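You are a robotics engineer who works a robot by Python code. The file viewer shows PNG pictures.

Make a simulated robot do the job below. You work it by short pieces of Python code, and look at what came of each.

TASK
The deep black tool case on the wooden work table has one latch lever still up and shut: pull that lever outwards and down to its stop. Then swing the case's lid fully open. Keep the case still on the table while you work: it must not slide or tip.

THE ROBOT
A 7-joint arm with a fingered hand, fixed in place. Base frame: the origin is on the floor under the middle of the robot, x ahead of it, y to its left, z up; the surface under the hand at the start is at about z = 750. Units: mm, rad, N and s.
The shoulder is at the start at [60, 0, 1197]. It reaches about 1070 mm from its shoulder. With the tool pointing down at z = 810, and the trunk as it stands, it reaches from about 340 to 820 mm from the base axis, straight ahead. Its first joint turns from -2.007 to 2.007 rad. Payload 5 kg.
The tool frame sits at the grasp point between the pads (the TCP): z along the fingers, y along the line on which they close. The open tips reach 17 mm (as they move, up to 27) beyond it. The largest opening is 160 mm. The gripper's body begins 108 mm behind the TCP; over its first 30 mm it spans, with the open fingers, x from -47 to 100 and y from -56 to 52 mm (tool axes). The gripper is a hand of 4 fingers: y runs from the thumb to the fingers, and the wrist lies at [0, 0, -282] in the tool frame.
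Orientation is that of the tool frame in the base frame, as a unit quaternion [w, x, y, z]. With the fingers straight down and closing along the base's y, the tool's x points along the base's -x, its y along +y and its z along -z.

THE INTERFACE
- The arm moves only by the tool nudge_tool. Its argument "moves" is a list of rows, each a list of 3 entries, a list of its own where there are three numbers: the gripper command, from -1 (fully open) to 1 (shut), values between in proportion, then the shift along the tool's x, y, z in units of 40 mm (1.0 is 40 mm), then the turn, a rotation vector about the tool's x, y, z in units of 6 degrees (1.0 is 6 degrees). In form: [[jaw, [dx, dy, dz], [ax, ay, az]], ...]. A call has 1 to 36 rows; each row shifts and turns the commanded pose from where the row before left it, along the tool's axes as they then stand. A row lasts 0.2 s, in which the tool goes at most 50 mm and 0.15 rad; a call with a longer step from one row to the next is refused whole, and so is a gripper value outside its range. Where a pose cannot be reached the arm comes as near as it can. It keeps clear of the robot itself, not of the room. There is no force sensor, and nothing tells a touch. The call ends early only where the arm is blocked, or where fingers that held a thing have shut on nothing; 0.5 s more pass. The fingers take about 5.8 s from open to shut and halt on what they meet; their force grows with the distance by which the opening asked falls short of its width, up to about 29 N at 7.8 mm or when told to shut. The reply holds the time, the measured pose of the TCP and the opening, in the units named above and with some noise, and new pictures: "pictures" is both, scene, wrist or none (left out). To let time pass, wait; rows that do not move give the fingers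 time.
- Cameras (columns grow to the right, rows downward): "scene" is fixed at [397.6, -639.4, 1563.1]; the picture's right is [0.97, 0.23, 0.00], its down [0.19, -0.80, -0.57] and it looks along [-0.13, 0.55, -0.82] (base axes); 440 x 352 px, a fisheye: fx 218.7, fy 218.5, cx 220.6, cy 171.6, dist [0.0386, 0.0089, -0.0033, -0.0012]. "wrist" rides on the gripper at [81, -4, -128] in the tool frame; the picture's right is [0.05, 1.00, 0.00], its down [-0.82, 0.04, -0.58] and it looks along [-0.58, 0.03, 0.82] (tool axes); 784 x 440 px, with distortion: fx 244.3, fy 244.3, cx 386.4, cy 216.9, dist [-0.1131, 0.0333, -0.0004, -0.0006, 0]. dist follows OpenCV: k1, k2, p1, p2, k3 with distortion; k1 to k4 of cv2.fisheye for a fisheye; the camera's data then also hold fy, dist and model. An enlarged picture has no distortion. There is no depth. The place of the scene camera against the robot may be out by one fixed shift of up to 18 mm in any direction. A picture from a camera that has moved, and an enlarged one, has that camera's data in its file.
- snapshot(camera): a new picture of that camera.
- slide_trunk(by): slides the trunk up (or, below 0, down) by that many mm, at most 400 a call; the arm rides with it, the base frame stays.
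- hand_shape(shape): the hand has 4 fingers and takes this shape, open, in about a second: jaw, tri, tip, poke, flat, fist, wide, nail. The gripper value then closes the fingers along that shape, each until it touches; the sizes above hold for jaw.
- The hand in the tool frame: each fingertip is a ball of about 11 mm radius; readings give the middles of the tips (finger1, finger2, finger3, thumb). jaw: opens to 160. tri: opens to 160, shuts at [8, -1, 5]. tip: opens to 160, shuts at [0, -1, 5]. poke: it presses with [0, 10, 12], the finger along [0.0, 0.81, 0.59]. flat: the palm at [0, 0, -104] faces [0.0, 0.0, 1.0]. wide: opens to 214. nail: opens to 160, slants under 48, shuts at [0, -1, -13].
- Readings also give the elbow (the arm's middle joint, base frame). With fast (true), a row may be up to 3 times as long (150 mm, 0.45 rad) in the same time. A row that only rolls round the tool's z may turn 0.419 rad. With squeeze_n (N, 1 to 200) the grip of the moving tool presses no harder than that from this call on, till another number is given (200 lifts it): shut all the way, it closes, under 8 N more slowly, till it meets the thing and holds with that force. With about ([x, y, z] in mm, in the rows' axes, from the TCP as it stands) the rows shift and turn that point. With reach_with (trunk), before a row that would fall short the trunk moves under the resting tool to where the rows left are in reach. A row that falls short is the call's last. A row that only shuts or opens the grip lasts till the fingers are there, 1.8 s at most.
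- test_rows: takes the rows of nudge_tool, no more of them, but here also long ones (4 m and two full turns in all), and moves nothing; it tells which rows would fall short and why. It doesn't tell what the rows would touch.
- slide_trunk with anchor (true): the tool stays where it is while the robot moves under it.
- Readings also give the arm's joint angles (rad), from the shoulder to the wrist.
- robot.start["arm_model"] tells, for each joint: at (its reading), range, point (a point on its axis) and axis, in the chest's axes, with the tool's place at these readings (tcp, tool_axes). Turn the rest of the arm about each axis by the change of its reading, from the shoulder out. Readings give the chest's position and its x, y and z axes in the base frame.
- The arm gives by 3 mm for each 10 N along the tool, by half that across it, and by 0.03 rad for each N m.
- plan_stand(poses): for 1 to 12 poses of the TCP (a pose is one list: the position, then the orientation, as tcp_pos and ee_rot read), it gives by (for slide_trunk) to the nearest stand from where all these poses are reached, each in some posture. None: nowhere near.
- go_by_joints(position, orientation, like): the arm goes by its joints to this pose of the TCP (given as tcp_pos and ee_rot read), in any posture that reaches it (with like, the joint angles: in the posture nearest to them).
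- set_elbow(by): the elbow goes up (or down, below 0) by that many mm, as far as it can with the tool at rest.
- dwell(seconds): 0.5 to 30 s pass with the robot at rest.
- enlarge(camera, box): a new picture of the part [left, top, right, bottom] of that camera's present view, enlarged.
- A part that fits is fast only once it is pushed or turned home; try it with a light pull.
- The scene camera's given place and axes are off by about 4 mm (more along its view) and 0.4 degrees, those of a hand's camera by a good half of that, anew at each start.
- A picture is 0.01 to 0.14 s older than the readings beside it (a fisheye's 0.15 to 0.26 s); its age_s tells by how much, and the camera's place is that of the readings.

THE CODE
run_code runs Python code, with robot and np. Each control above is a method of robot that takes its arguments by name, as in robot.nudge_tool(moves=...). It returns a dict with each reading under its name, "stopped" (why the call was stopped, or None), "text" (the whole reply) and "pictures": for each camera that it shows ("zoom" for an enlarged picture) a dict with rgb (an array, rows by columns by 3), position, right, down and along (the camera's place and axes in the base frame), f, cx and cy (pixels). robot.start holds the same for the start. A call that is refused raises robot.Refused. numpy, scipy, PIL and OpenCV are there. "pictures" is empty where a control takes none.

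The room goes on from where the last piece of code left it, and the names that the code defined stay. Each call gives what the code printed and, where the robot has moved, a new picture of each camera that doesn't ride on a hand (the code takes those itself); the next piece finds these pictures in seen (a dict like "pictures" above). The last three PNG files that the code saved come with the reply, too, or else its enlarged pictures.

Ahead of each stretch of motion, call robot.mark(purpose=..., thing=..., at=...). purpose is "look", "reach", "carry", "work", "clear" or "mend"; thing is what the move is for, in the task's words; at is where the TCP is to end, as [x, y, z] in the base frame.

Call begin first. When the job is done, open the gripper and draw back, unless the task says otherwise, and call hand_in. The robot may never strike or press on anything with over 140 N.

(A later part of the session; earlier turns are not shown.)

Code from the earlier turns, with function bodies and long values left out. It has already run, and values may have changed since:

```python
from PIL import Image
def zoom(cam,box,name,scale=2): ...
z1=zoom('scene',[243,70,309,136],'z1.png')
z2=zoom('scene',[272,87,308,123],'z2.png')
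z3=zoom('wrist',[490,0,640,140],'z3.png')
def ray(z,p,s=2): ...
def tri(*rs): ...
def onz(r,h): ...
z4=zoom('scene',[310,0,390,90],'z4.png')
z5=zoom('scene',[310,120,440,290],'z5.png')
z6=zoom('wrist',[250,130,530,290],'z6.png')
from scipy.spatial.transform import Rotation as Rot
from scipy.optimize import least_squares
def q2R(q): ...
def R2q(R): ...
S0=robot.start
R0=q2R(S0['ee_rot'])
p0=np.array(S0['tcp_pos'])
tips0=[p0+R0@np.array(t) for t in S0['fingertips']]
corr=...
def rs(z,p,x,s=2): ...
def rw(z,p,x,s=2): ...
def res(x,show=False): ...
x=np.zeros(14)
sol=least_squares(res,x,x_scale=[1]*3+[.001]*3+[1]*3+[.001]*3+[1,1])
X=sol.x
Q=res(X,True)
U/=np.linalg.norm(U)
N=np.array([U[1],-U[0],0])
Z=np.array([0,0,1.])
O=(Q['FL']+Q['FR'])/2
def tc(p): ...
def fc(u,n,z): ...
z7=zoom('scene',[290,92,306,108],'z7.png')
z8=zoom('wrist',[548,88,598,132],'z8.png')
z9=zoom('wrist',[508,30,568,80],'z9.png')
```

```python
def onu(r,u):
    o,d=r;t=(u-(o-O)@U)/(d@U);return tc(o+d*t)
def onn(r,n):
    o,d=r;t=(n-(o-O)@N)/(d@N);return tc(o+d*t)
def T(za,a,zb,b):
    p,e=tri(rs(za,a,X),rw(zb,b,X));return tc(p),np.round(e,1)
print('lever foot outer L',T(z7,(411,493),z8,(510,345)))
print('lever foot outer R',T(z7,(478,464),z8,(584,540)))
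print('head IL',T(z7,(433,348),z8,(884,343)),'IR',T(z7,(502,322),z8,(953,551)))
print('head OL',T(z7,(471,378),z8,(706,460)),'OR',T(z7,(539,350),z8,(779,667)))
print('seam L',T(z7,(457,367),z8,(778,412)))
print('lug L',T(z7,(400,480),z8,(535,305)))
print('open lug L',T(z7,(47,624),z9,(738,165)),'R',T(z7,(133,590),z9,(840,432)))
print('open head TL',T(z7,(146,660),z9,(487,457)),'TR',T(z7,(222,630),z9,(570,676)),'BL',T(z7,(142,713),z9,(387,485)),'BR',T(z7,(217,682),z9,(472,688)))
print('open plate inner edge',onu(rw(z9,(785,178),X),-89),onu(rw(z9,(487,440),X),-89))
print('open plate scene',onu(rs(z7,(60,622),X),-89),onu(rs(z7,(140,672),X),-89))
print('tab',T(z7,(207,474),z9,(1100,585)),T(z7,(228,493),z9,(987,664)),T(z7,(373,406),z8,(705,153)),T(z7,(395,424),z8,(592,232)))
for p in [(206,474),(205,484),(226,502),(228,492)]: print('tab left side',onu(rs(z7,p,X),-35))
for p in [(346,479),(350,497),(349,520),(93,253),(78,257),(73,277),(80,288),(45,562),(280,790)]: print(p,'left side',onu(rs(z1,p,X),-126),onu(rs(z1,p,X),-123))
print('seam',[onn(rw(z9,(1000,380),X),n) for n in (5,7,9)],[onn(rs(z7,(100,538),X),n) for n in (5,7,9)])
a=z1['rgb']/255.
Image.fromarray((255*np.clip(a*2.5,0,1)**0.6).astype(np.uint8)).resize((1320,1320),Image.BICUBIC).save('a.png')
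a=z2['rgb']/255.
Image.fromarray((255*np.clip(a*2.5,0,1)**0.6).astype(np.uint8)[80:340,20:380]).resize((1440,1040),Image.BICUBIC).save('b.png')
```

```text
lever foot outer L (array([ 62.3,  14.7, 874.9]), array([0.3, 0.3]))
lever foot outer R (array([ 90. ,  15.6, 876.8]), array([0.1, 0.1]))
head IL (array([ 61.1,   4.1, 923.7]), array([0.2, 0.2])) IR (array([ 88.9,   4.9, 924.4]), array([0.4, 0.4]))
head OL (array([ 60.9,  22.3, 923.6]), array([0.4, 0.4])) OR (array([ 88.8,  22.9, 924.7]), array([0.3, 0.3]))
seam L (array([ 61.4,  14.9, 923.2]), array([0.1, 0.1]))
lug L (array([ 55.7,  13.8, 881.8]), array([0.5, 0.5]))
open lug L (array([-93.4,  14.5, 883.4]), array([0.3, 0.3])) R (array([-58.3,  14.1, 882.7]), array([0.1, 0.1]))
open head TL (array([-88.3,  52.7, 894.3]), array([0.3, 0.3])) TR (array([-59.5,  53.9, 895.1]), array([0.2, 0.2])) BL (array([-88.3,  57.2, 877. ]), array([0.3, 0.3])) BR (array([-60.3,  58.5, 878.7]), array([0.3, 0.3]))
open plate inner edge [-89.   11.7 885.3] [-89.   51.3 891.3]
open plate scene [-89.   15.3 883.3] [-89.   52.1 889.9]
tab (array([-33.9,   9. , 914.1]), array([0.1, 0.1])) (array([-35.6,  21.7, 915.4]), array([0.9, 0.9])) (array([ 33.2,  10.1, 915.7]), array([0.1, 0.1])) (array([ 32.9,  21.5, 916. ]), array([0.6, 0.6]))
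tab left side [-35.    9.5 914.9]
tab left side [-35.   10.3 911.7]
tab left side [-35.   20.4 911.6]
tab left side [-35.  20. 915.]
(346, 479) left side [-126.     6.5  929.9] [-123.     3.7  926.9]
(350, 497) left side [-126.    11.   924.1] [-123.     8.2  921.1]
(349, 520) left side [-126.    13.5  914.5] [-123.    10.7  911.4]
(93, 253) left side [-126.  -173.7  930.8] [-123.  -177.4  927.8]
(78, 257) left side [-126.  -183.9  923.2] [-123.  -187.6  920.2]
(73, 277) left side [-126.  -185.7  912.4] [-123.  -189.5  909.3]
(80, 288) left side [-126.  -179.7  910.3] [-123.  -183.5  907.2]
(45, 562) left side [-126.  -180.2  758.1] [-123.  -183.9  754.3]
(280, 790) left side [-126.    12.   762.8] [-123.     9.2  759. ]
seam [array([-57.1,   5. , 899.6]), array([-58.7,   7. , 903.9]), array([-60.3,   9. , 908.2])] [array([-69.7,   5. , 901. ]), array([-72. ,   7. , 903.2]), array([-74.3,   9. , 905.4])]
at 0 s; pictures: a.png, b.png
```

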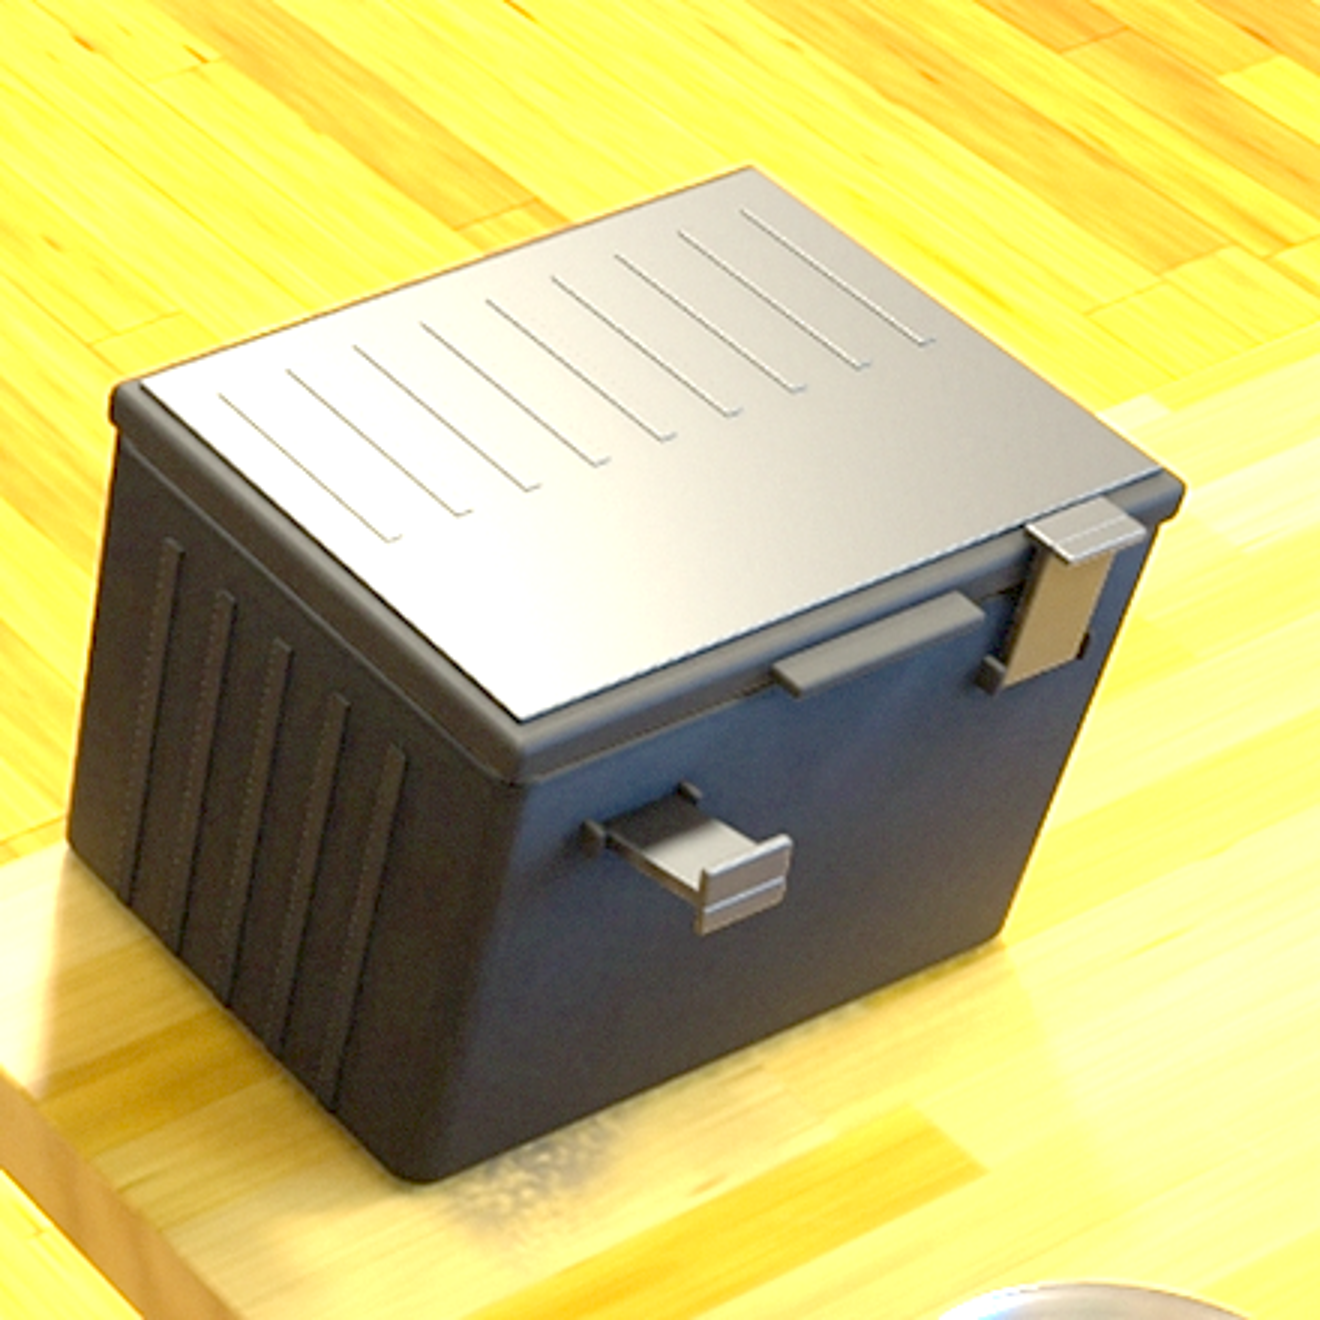

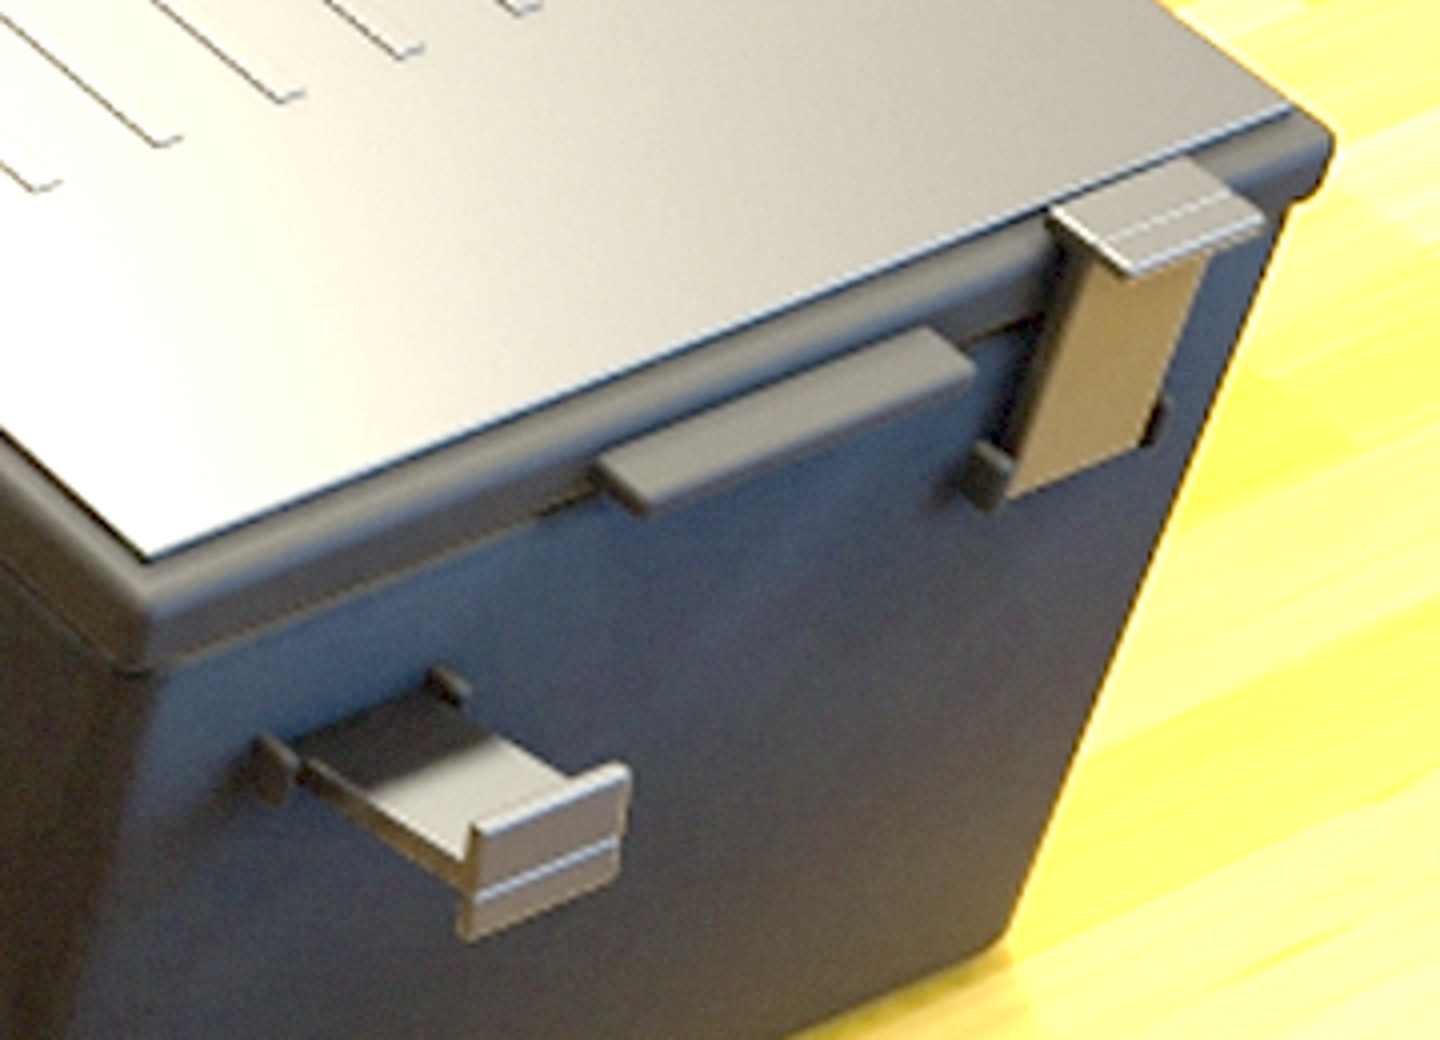

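```python
def Rt(beta):
    # beta: pitch of the fingers below the horizontal, pointing at the case front (90 = straight down)
    b=np.radians(beta); z=-N*np.cos(b)-Z*np.sin(b); x=-U; y=np.cross(z,x)
    return np.array([x,y,z]).T
cmd=[p0.copy(),R0.copy()]
def rows_for(poses,start=None):
    p,R=start or cmd; rows=[]
    for j,pn,Rn in poses:
        rows.append([float(j),[float(v) for v in R.T@(pn-p)/40],[float(v) for v in Rot.from_matrix(R.T@Rn).as_rotvec()/np.radians(6)]])
        p,R=pn,Rn
    return rows
def pose_tip(c,beta,tip): 
    R=Rt(beta); return fc(*c)-R@np.array(tip),R
H=np.array([-191.,905.])
def lidpt(n,z,ang,u=0):
    a=np.radians(ang);d=np.array([n,z])-H
    return (u,H[0]+d[0]*np.cos(a)-d[1]*np.sin(a),H[1]+d[0]*np.sin(a)+d[1]*np.cos(a))
f2=(0,51,16.5);th=(0,-22,8)
plan=[(0,*pose_tip((75,19,970),90,f2)),(0,*pose_tip((75,19,932),90,f2)),(0,*pose_tip((75,52,905),65,f2)),(-0,*pose_tip((0,50,890),25,th)),(0.8,*pose_tip((0,22,895),25,th))]
for a in range(15,136,15): plan.append((0.8,*pose_tip(lidpt(22,899,a),25+a*0.62,th)))
r=robot.test_rows(moves=rows_for(plan));print(r['text'])
```

```text
every row is in reach
fingertips at the last pose, as now bent (base frame): [[200.0, 624.0, 1024.0], [222.0, 645.0, 1024.0], [244.0, 666.0, 1024.0], [340.0, 520.0, 1086.0]]
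at 0 s; pictures: scene
```

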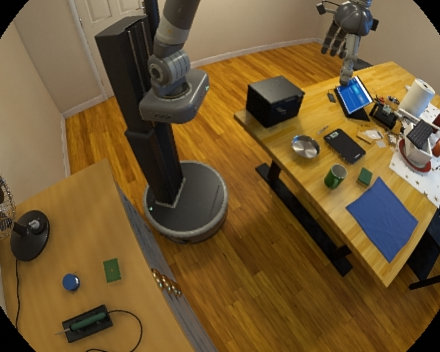

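```python
jaw=[-1.0]
def run(poses,**kw):
    rows=rows_for(poses)
    r=robot.nudge_tool(moves=rows,**kw)
    cmd[0],cmd[1]=poses[-1][1].copy(),poses[-1][2].copy();jaw[0]=poses[-1][0]
    rep(r);return r
def rep(r):
    global last
    last=r
    p=np.array(r['tcp_pos']);R=q2R(r['ee_rot'])
    print('t',r['t'],'stopped',r['stopped'],'gap',r['finger_gap'],'joints',r['joint angles'],'elbow',r['elbow'])
    print('tcp',tc(p),'cmd',tc(cmd[0]),'rot err deg',np.degrees(Rot.from_matrix(cmd[1].T@R).as_rotvec()))
    print('tips tool',r['fingertips'])
    print('tips case',[tc(p+R@np.array(t)) for t in r['fingertips']])
def interp(p1,R1,j1,n,ease=True,jfrac=1.0):
    pa,Ra=cmd;ja=jaw[0];rv=Rot.from_matrix(Ra.T@R1).as_rotvec();out=[]
    for i in range(1,n+1):
        t=i/n;s=(1-np.cos(np.pi*t))/2 if ease else t
        out.append((ja+(j1-ja)*min(1,t/jfrac),pa+(p1-pa)*s,Ra@Rot.from_rotvec(rv*s).as_matrix()))
    return out
p1,R1=pose_tip((75,19,955),90,f2)
robot.mark(purpose='reach',thing='the shut latch lever',at=[float(v) for v in pose_tip((75,19,935),90,f2)[0]])
r=run(interp(p1,R1,0,17,jfrac=0.85))
w=robot.snapshot(camera='wrist')['pictures']['wrist'];Image.fromarray(w['rgb']).resize((1568,880),Image.LANCZOS).save('w.png')
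s1=zoom('scene',[272,80,312,120],'s1.png')
```

```text
t 3.9 stopped None gap 78.1 joints [-0.199, 0.867, 0.518, 1.353, -0.794, 1.222, -1.864] elbow [367.3, 81.9, 1422.7]
tcp [ 78.2  70.2 970.1] cmd [ 75.   70.  971.5] rot err deg [0.1 0.  0.3]
tips tool [[29.9, 48.9, 5.6], [0.0, 49.1, 6.0], [-30.0, 48.6, 6.4], [0.4, -51.2, 4.6]]
tips case [array([ 48.5,  21.2, 964.4]), array([ 78.4,  21.2, 964. ]), array([108.4,  21.8, 963.6]), array([ 77.6, 121.5, 965.6])]
s1.png {'position': array([ 397.6, -639.4, 1563.1]), 'right': array([1. , 0.2, 0. ]), 'down': array([ 0.2, -0.8, -0.6]), 'along': array([-0.1,  0.6, -0.8]), 'f': 1641.4, 'cx': -362.5, 'cy': 804.0, 'age_s': 0.237} (440, 440, 3)
at 4 s; pictures: scene, w.png, s1.png
```

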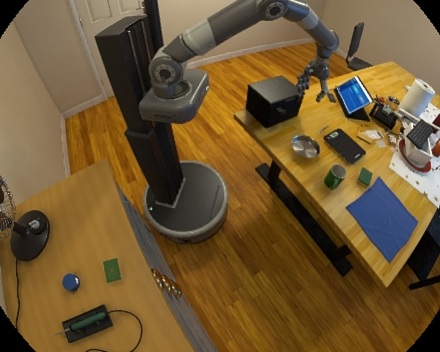

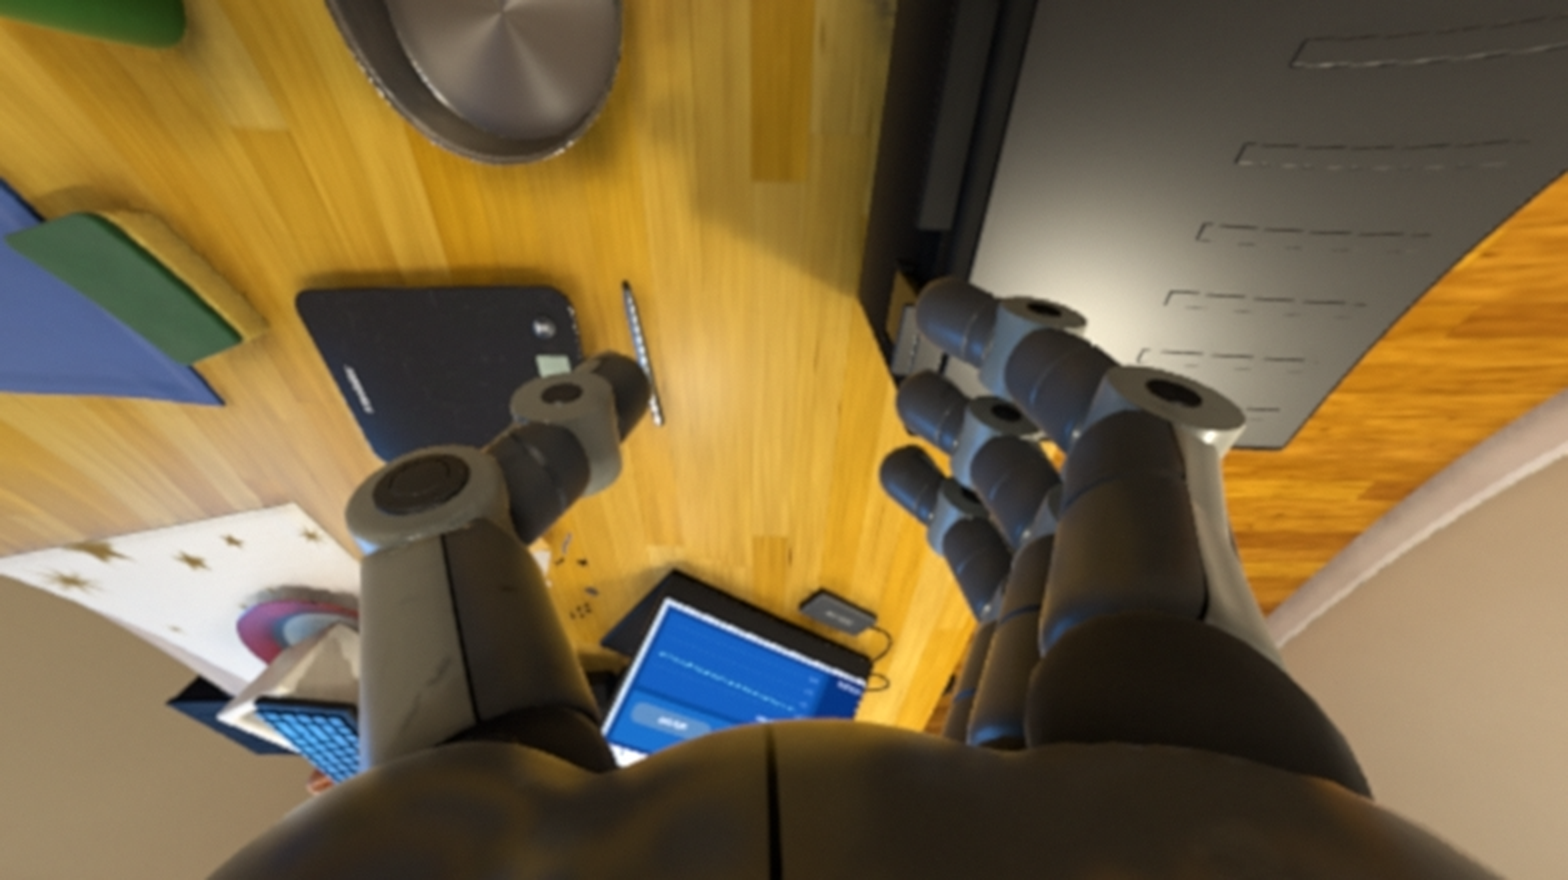

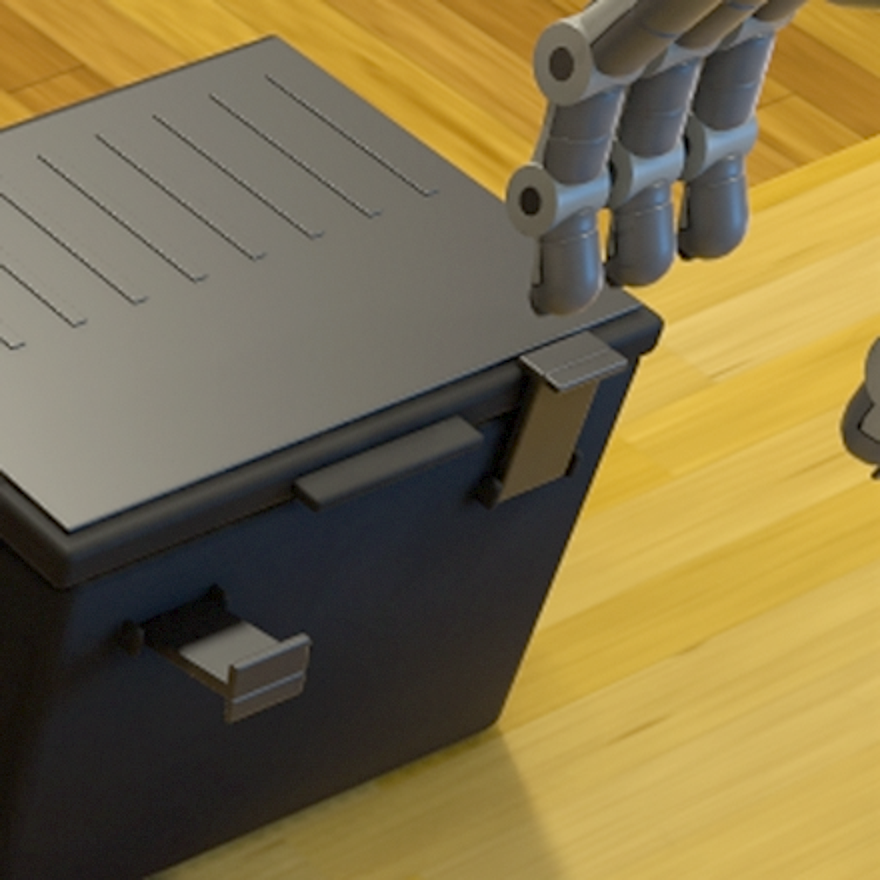

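```python
from PIL import ImageDraw
def proj(z,p,cam,s=2,x=None):
    x=X if x is None else x
    C=np.array([z['right'],z['down'],z['along']]).T;o=np.array(z['position'])
    if cam=='scene': d=C.T@Rot.from_rotvec(x[3:6]).inv().apply(p-o-x[:3])
    else: d=Rot.from_rotvec(x[9:12]).inv().apply(C.T@(p-o)-x[6:9])
    return ((z['cx']+z['f']*d[0]/d[2]+.5)*s-.5,(z['cy']+z['f']*d[1]/d[2]+.5)*s-.5)
def tipsb(r=None):
    r=r or last;p=np.array(r['tcp_pos']);R=q2R(r['ee_rot']);return [p+R@np.array(t) for t in r['fingertips']]
def overlay(z,cam,name,pts=None,g=0.55):
    im=Image.fromarray((255*(z['rgb']/255.)**g).astype(np.uint8));im=im.resize((im.width*2,im.height*2),Image.BICUBIC);d=ImageDraw.Draw(im)
    for p in (pts if pts is not None else Q.values()):
        a=proj(z,p,cam);d.ellipse([a[0]-2,a[1]-2,a[0]+2,a[1]+2],fill='red')
    for t in tipsb():
        v=t-np.array(z['position']);v/=np.linalg.norm(v);e1=np.cross(v,[1,0,0]);e1/=np.linalg.norm(e1);e2=np.cross(v,e1)
        d.line([proj(z,t+11*(e1*np.cos(a)+e2*np.sin(a)),cam) for a in np.linspace(0,6.284,40)],fill='lime')
    im.save(name)
w1=robot.enlarge(camera='wrist',box=[400,60,560,260])['pictures']['zoom']
overlay(w1,'wrist','w1.png');overlay(s1,'scene','s1o.png')
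s2=zoom('scene',[285,45,350,110],'s2.png')
```

```text
s2.png {'position': array([ 397.6, -639.4, 1563.1]), 'right': array([1. , 0.2, 0. ]), 'down': array([ 0.2, -0.8, -0.6]), 'along': array([-0.1,  0.6, -0.8]), 'f': 1012.4, 'cx': -313.8, 'cy': 738.9, 'age_s': 0.237} (440, 440, 3)
at 4 s; pictures: w1.png, s1o.png, s2.png
```

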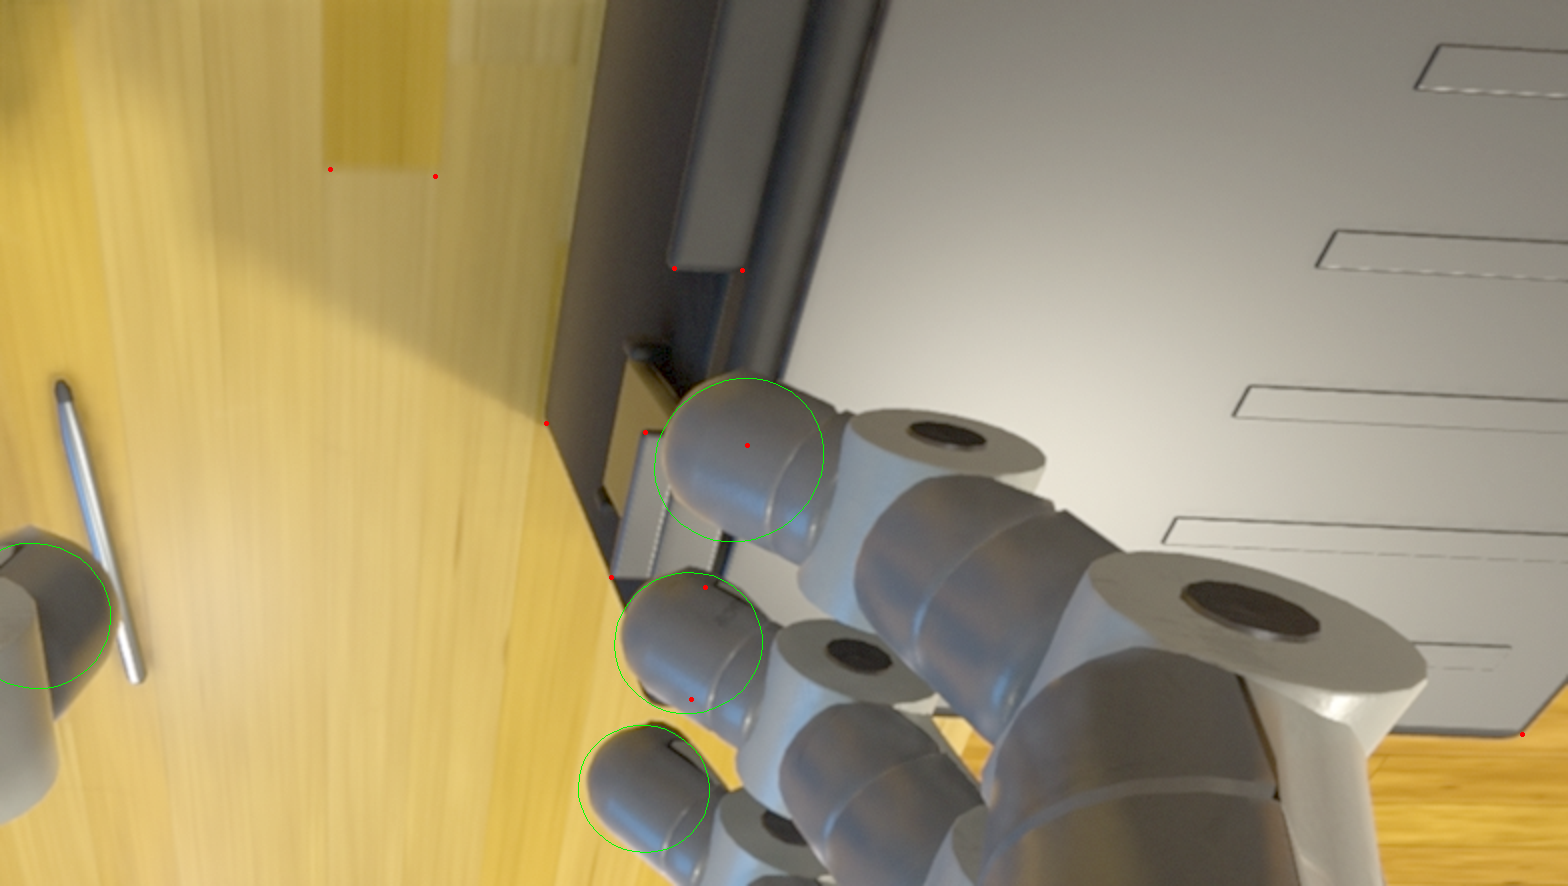

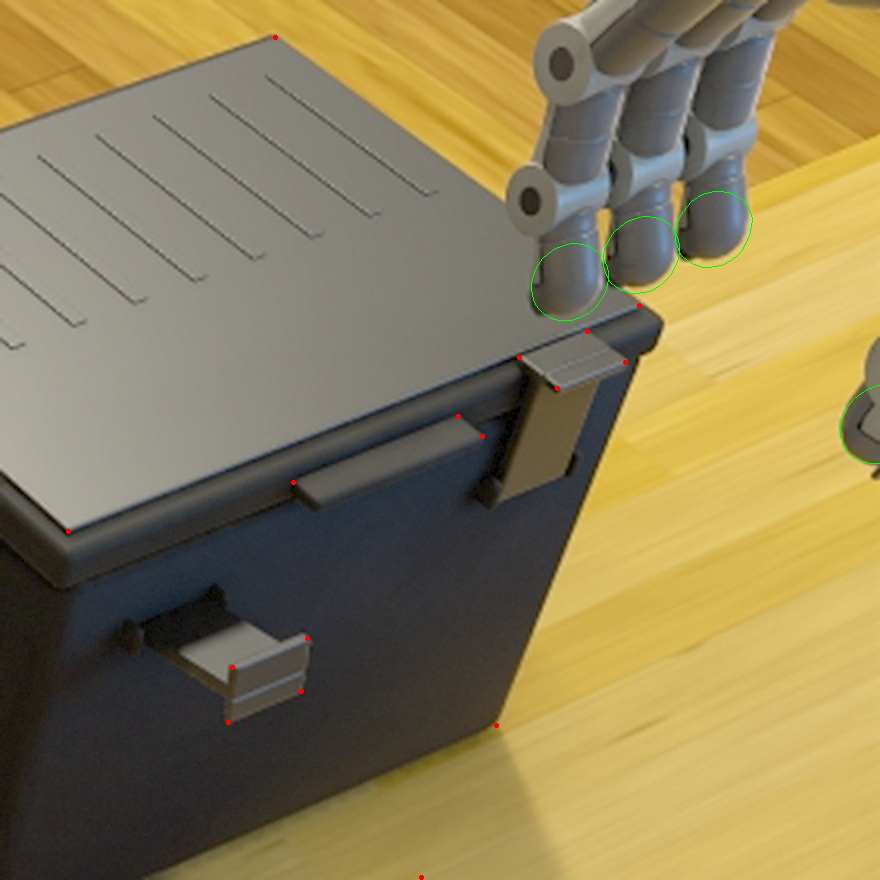

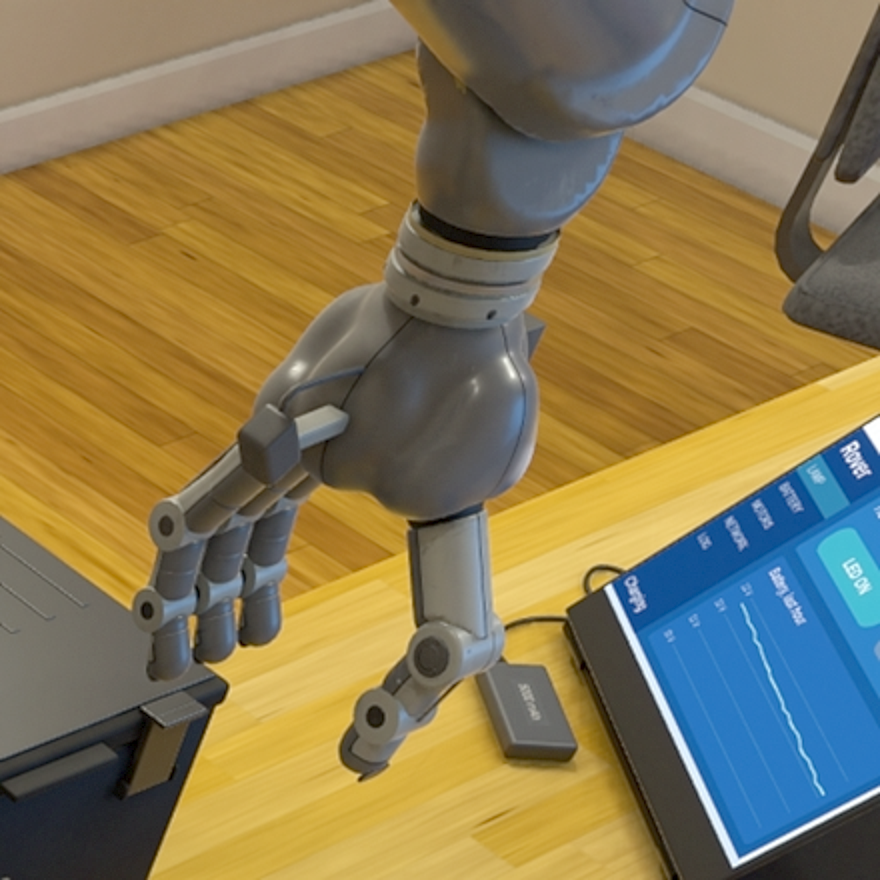

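```python
cmd[0]=np.array(last['tcp_pos']);cmd[1]=q2R(last['ee_rot'])
f2=(0,49,6)
def lev(th,a,h):
    t=np.radians(th);return (75,12+a*np.cos(t)+h*np.sin(t),880-a*np.sin(t)+h*np.cos(t))
def look(box=[272,80,312,120],wbox=[400,60,560,260]):
    global sz,wz
    sz=robot.enlarge(camera='scene',box=box)['pictures']['zoom'];overlay(sz,'scene','s.png')
    wz=robot.enlarge(camera='wrist',box=wbox)['pictures']['zoom'];overlay(wz,'wrist','w.png')
r=run(interp(*pose_tip(lev(0,5,55),90,f2),0,4))
ps=[(0,*pose_tip(lev(0,5,52.5),90,f2))]
for t in (3,8,13,18): ps.append((0,*pose_tip(lev(t,5-11*np.radians(t),50.5),90,f2)))
robot.mark(purpose='work',thing='the shut latch lever',at=[float(v) for v in ps[-1][1]])
r=run(ps)
look()
```

```text
t 5.2 stopped None gap 78.7 joints [-0.201, 0.895, 0.513, 1.381, -0.794, 1.157, -1.831] elbow [371.9, 84.7, 1413.9]
tcp [ 75.7  66.4 943.2] cmd [ 75.  66. 941.] rot err deg [ 0.  -0.1 -0.1]
tips tool [[30.1, 49.5, 5.3], [-0.1, 49.7, 5.8], [-30.4, 50.4, 5.8], [0.4, -51.2, 4.6]]
tips case [array([ 45.5,  17. , 937.8]), array([ 75.7,  16.7, 937.4]), array([106. ,  16. , 937.4]), array([ 75.4, 117.6, 938.6])]
t 6.7 stopped None gap 77.9 joints [-0.175, 0.911, 0.517, 1.368, -0.785, 1.154, -1.859] elbow [378.4, 76.4, 1407.1]
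tcp [ 73.9  79.2 937.9] cmd [ 75.   78.1 933.6] rot err deg [-0.9 -0.3  0.1]
tips tool [[30.1, 49.5, 5.3], [0.2, 47.7, 5.8], [-30.4, 50.4, 5.8], [0.4, -51.2, 4.6]]
tips case [array([ 43.9,  29.6, 933.2]), array([ 73.8,  31.4, 932.8]), array([104.4,  28.8, 933. ]), array([ 73.4, 130.3, 932.5])]
at 7 s; pictures: scene, s.png, w.png
```

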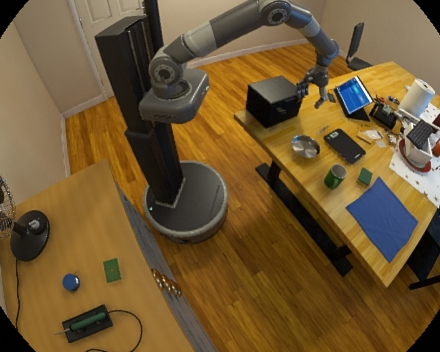

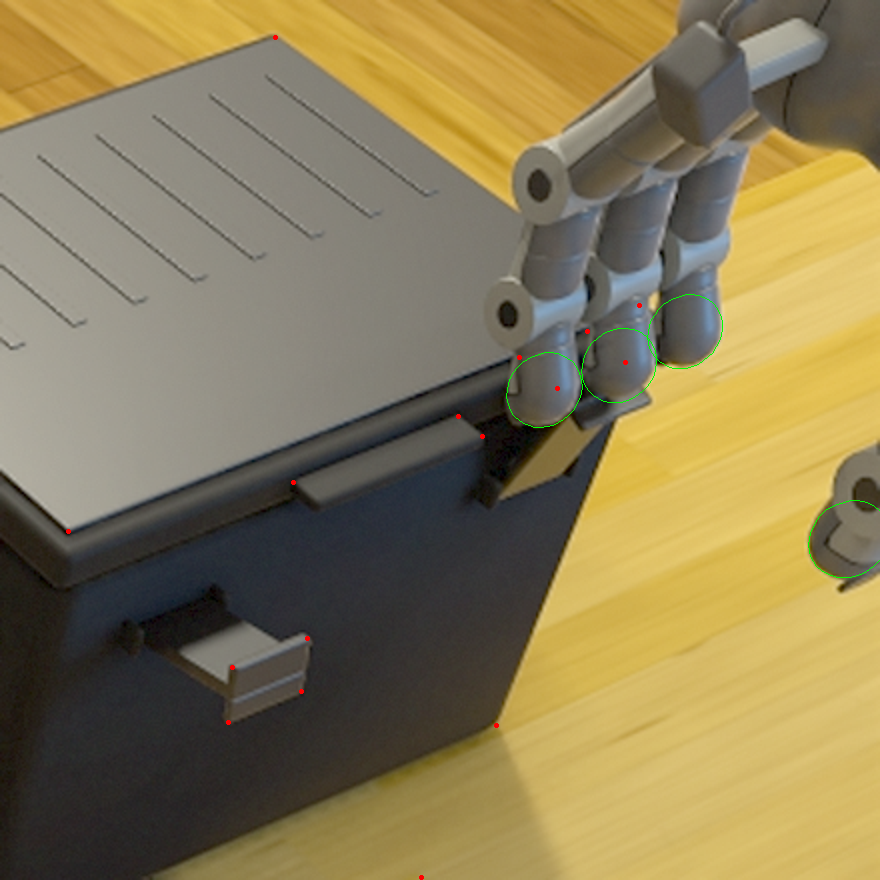

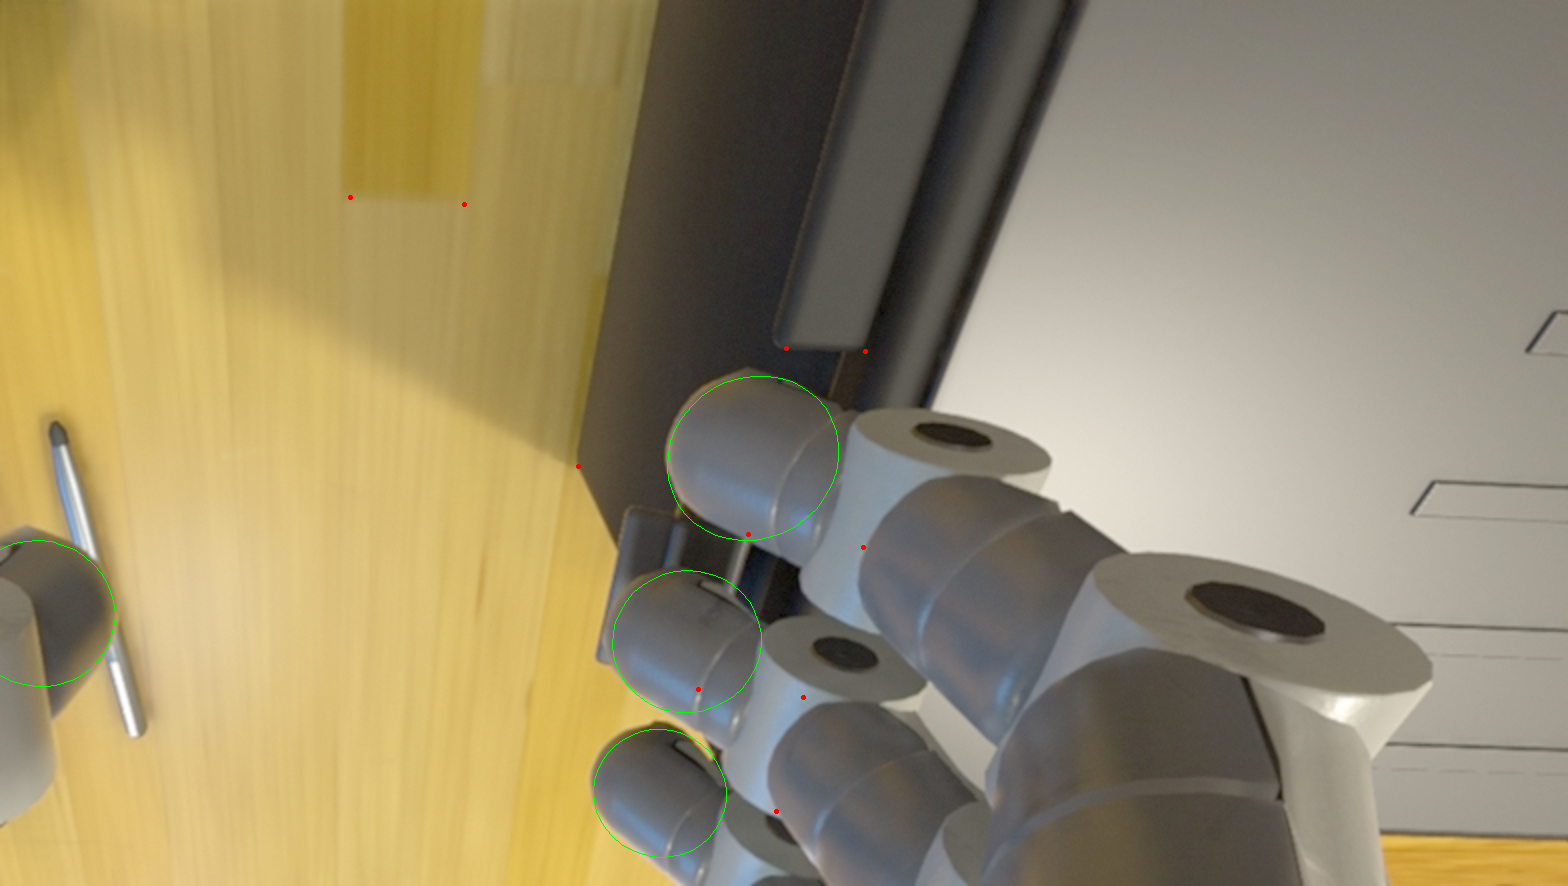

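```python
for a,b in [((585,427),(627,508)),((650,399),(598,660))]:
    p,e=T(sz,a,wz,b);print(p,e,np.degrees(np.arctan2(p[1]-12,p[2]-880)-np.arctan2(10.6,44.2)),np.hypot(p[1]-12,p[2]-880))
print(onu(rs(sz,(585,427),X),61),onu(rs(sz,(650,399),X),89))
a=sz['rgb']/255.
Image.fromarray((255*np.clip(a*2,0,1)**0.6).astype(np.uint8)[140:270,220:380]).resize((1280,1040),Image.BICUBIC).save('b.png')
_=zoom('wrist',[440,160,500,230],'c.png')
```

```text
[ 56.1  41.  922.3] [0.9 0.9] 20.971354818548395 51.27393771820477
[ 83.5  40.7 922.9] [0.7 0.7] 20.315164694712074 51.66348476357168
[ 61.   36.6 918.1] [ 89.   36.3 918.3]
c.png {'position': array([ 579. ,  253.7, 1065. ]), 'right': array([-0.7,  0.7,  0. ]), 'down': array([0.6, 0.6, 0.6]), 'along': array([ 0.4,  0.4, -0.8]), 'f': 1501.2, 'cx': -134.0, 'cy': 360.4, 'age_s': 0.019} (443, 784, 3)
at 7 s; pictures: b.png, c.png
```

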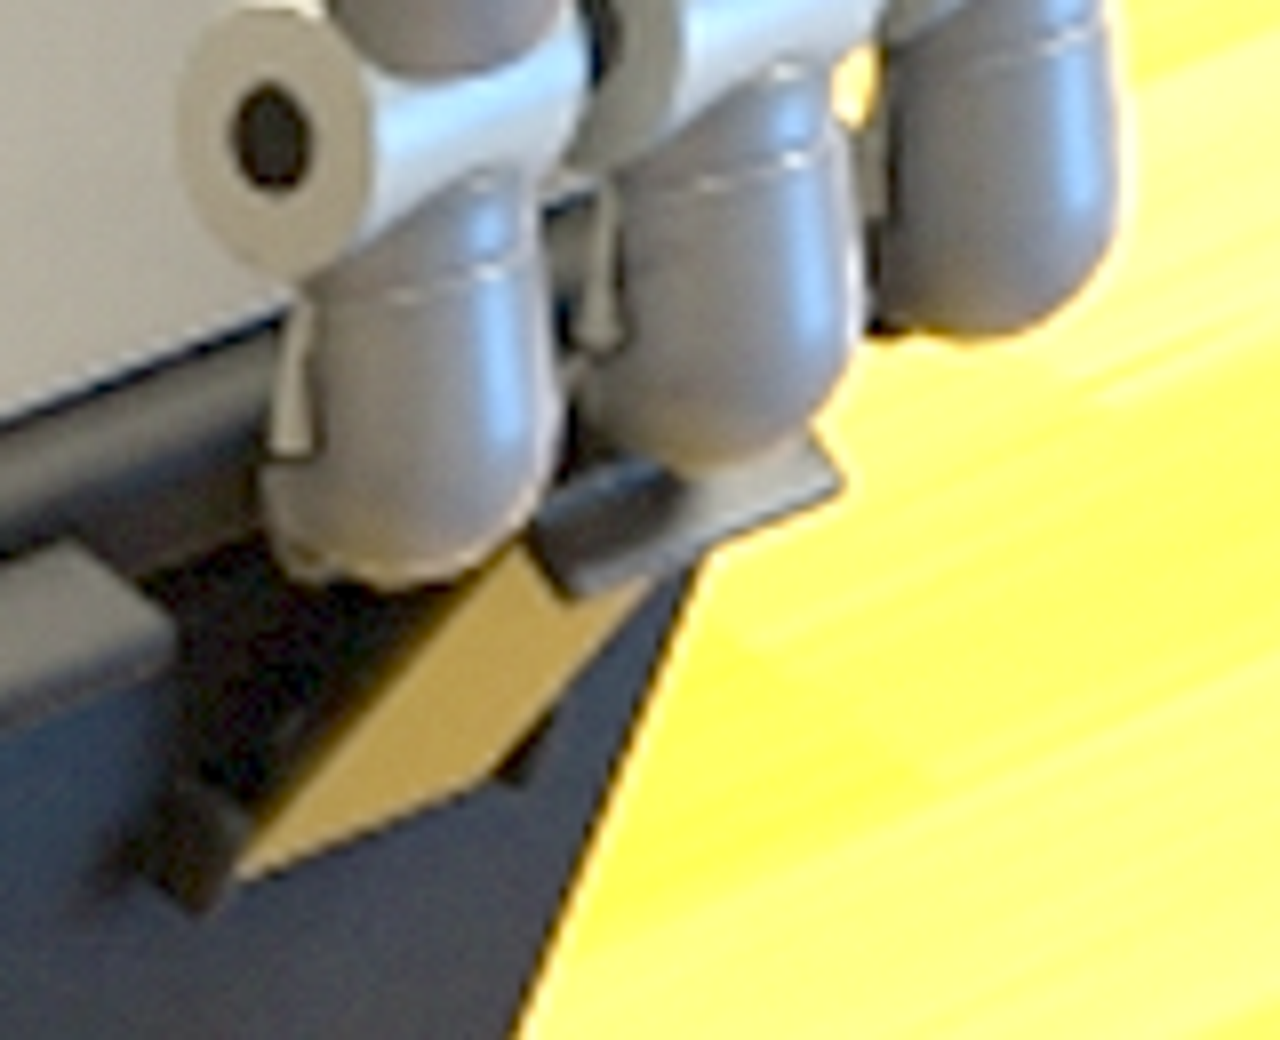

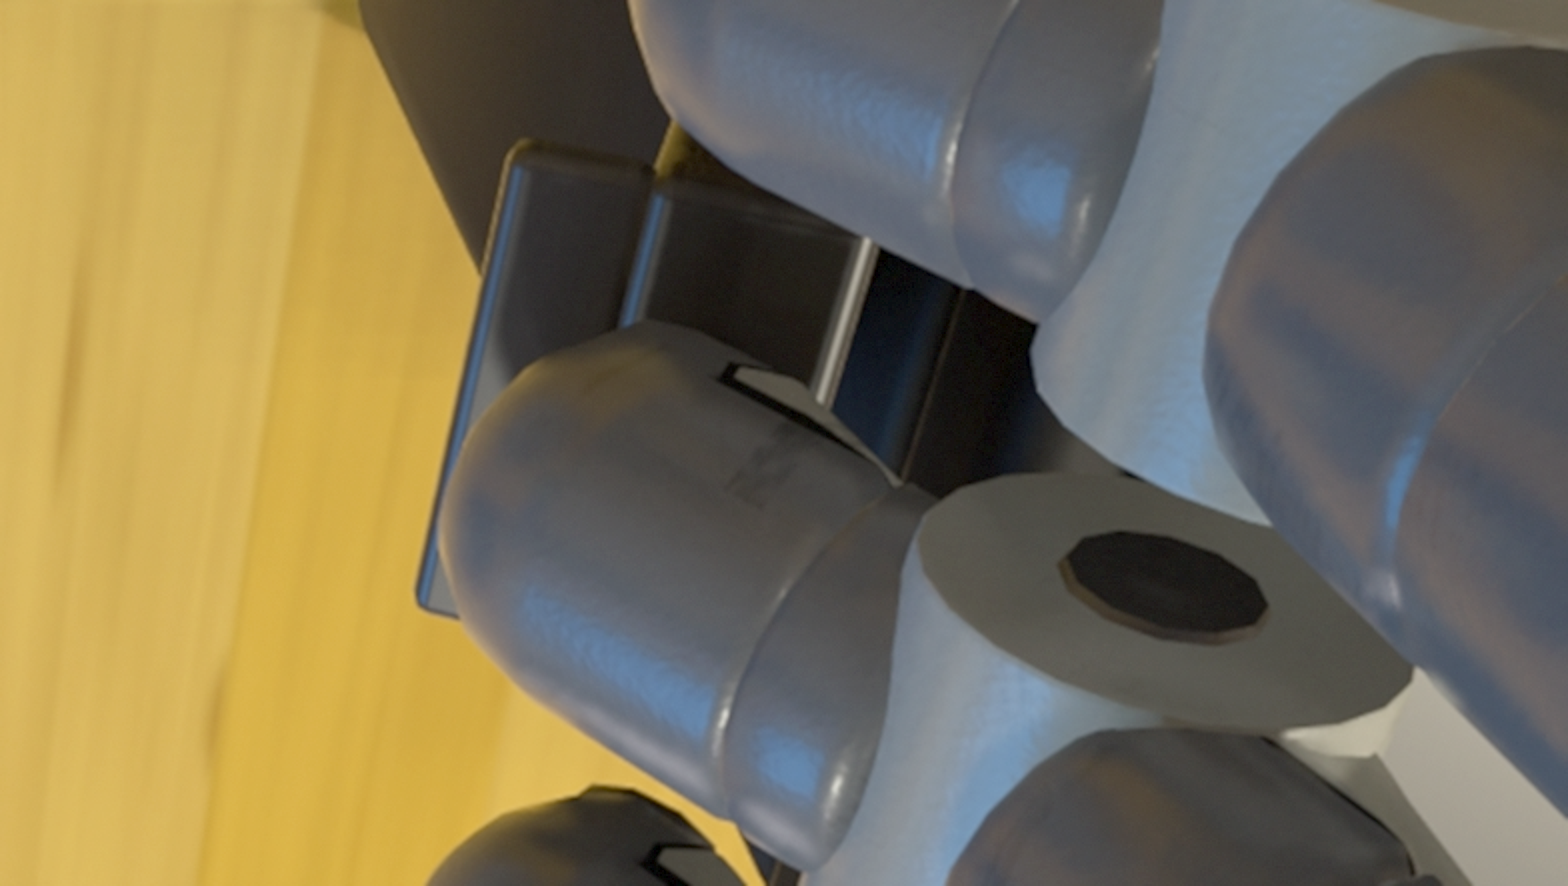

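```python
ps=[(0,*pose_tip(lev(t,5-11*np.radians(t),h),90,f2)) for t,h in ((23,51),(30,51.5),(37,52.5),(43,53.5))]
robot.mark(purpose='work',thing='the shut latch lever',at=[float(v) for v in ps[-1][1]])
r=run(ps)
look()
```

```text
t 8.1 stopped None gap 79.1 joints [-0.162, 0.93, 0.508, 1.349, -0.791, 1.152, -1.88] elbow [379.7, 71.9, 1401.2]
tcp [ 74.8  96.6 931.5] cmd [ 75.   95.1 927.3] rot err deg [-0.3 -0.4 -0. ]
tips tool [[30.1, 49.5, 5.3], [0.2, 50.4, 6.8], [-30.4, 50.4, 5.8], [0.4, -51.2, 4.6]]
tips case [array([ 44.7,  47.1, 926.3]), array([ 74.6,  46.1, 925. ]), array([105.2,  46.1, 926.2]), array([ 74.4, 147.8, 926.6])]
at 8 s; pictures: scene, s.png, w.png
```

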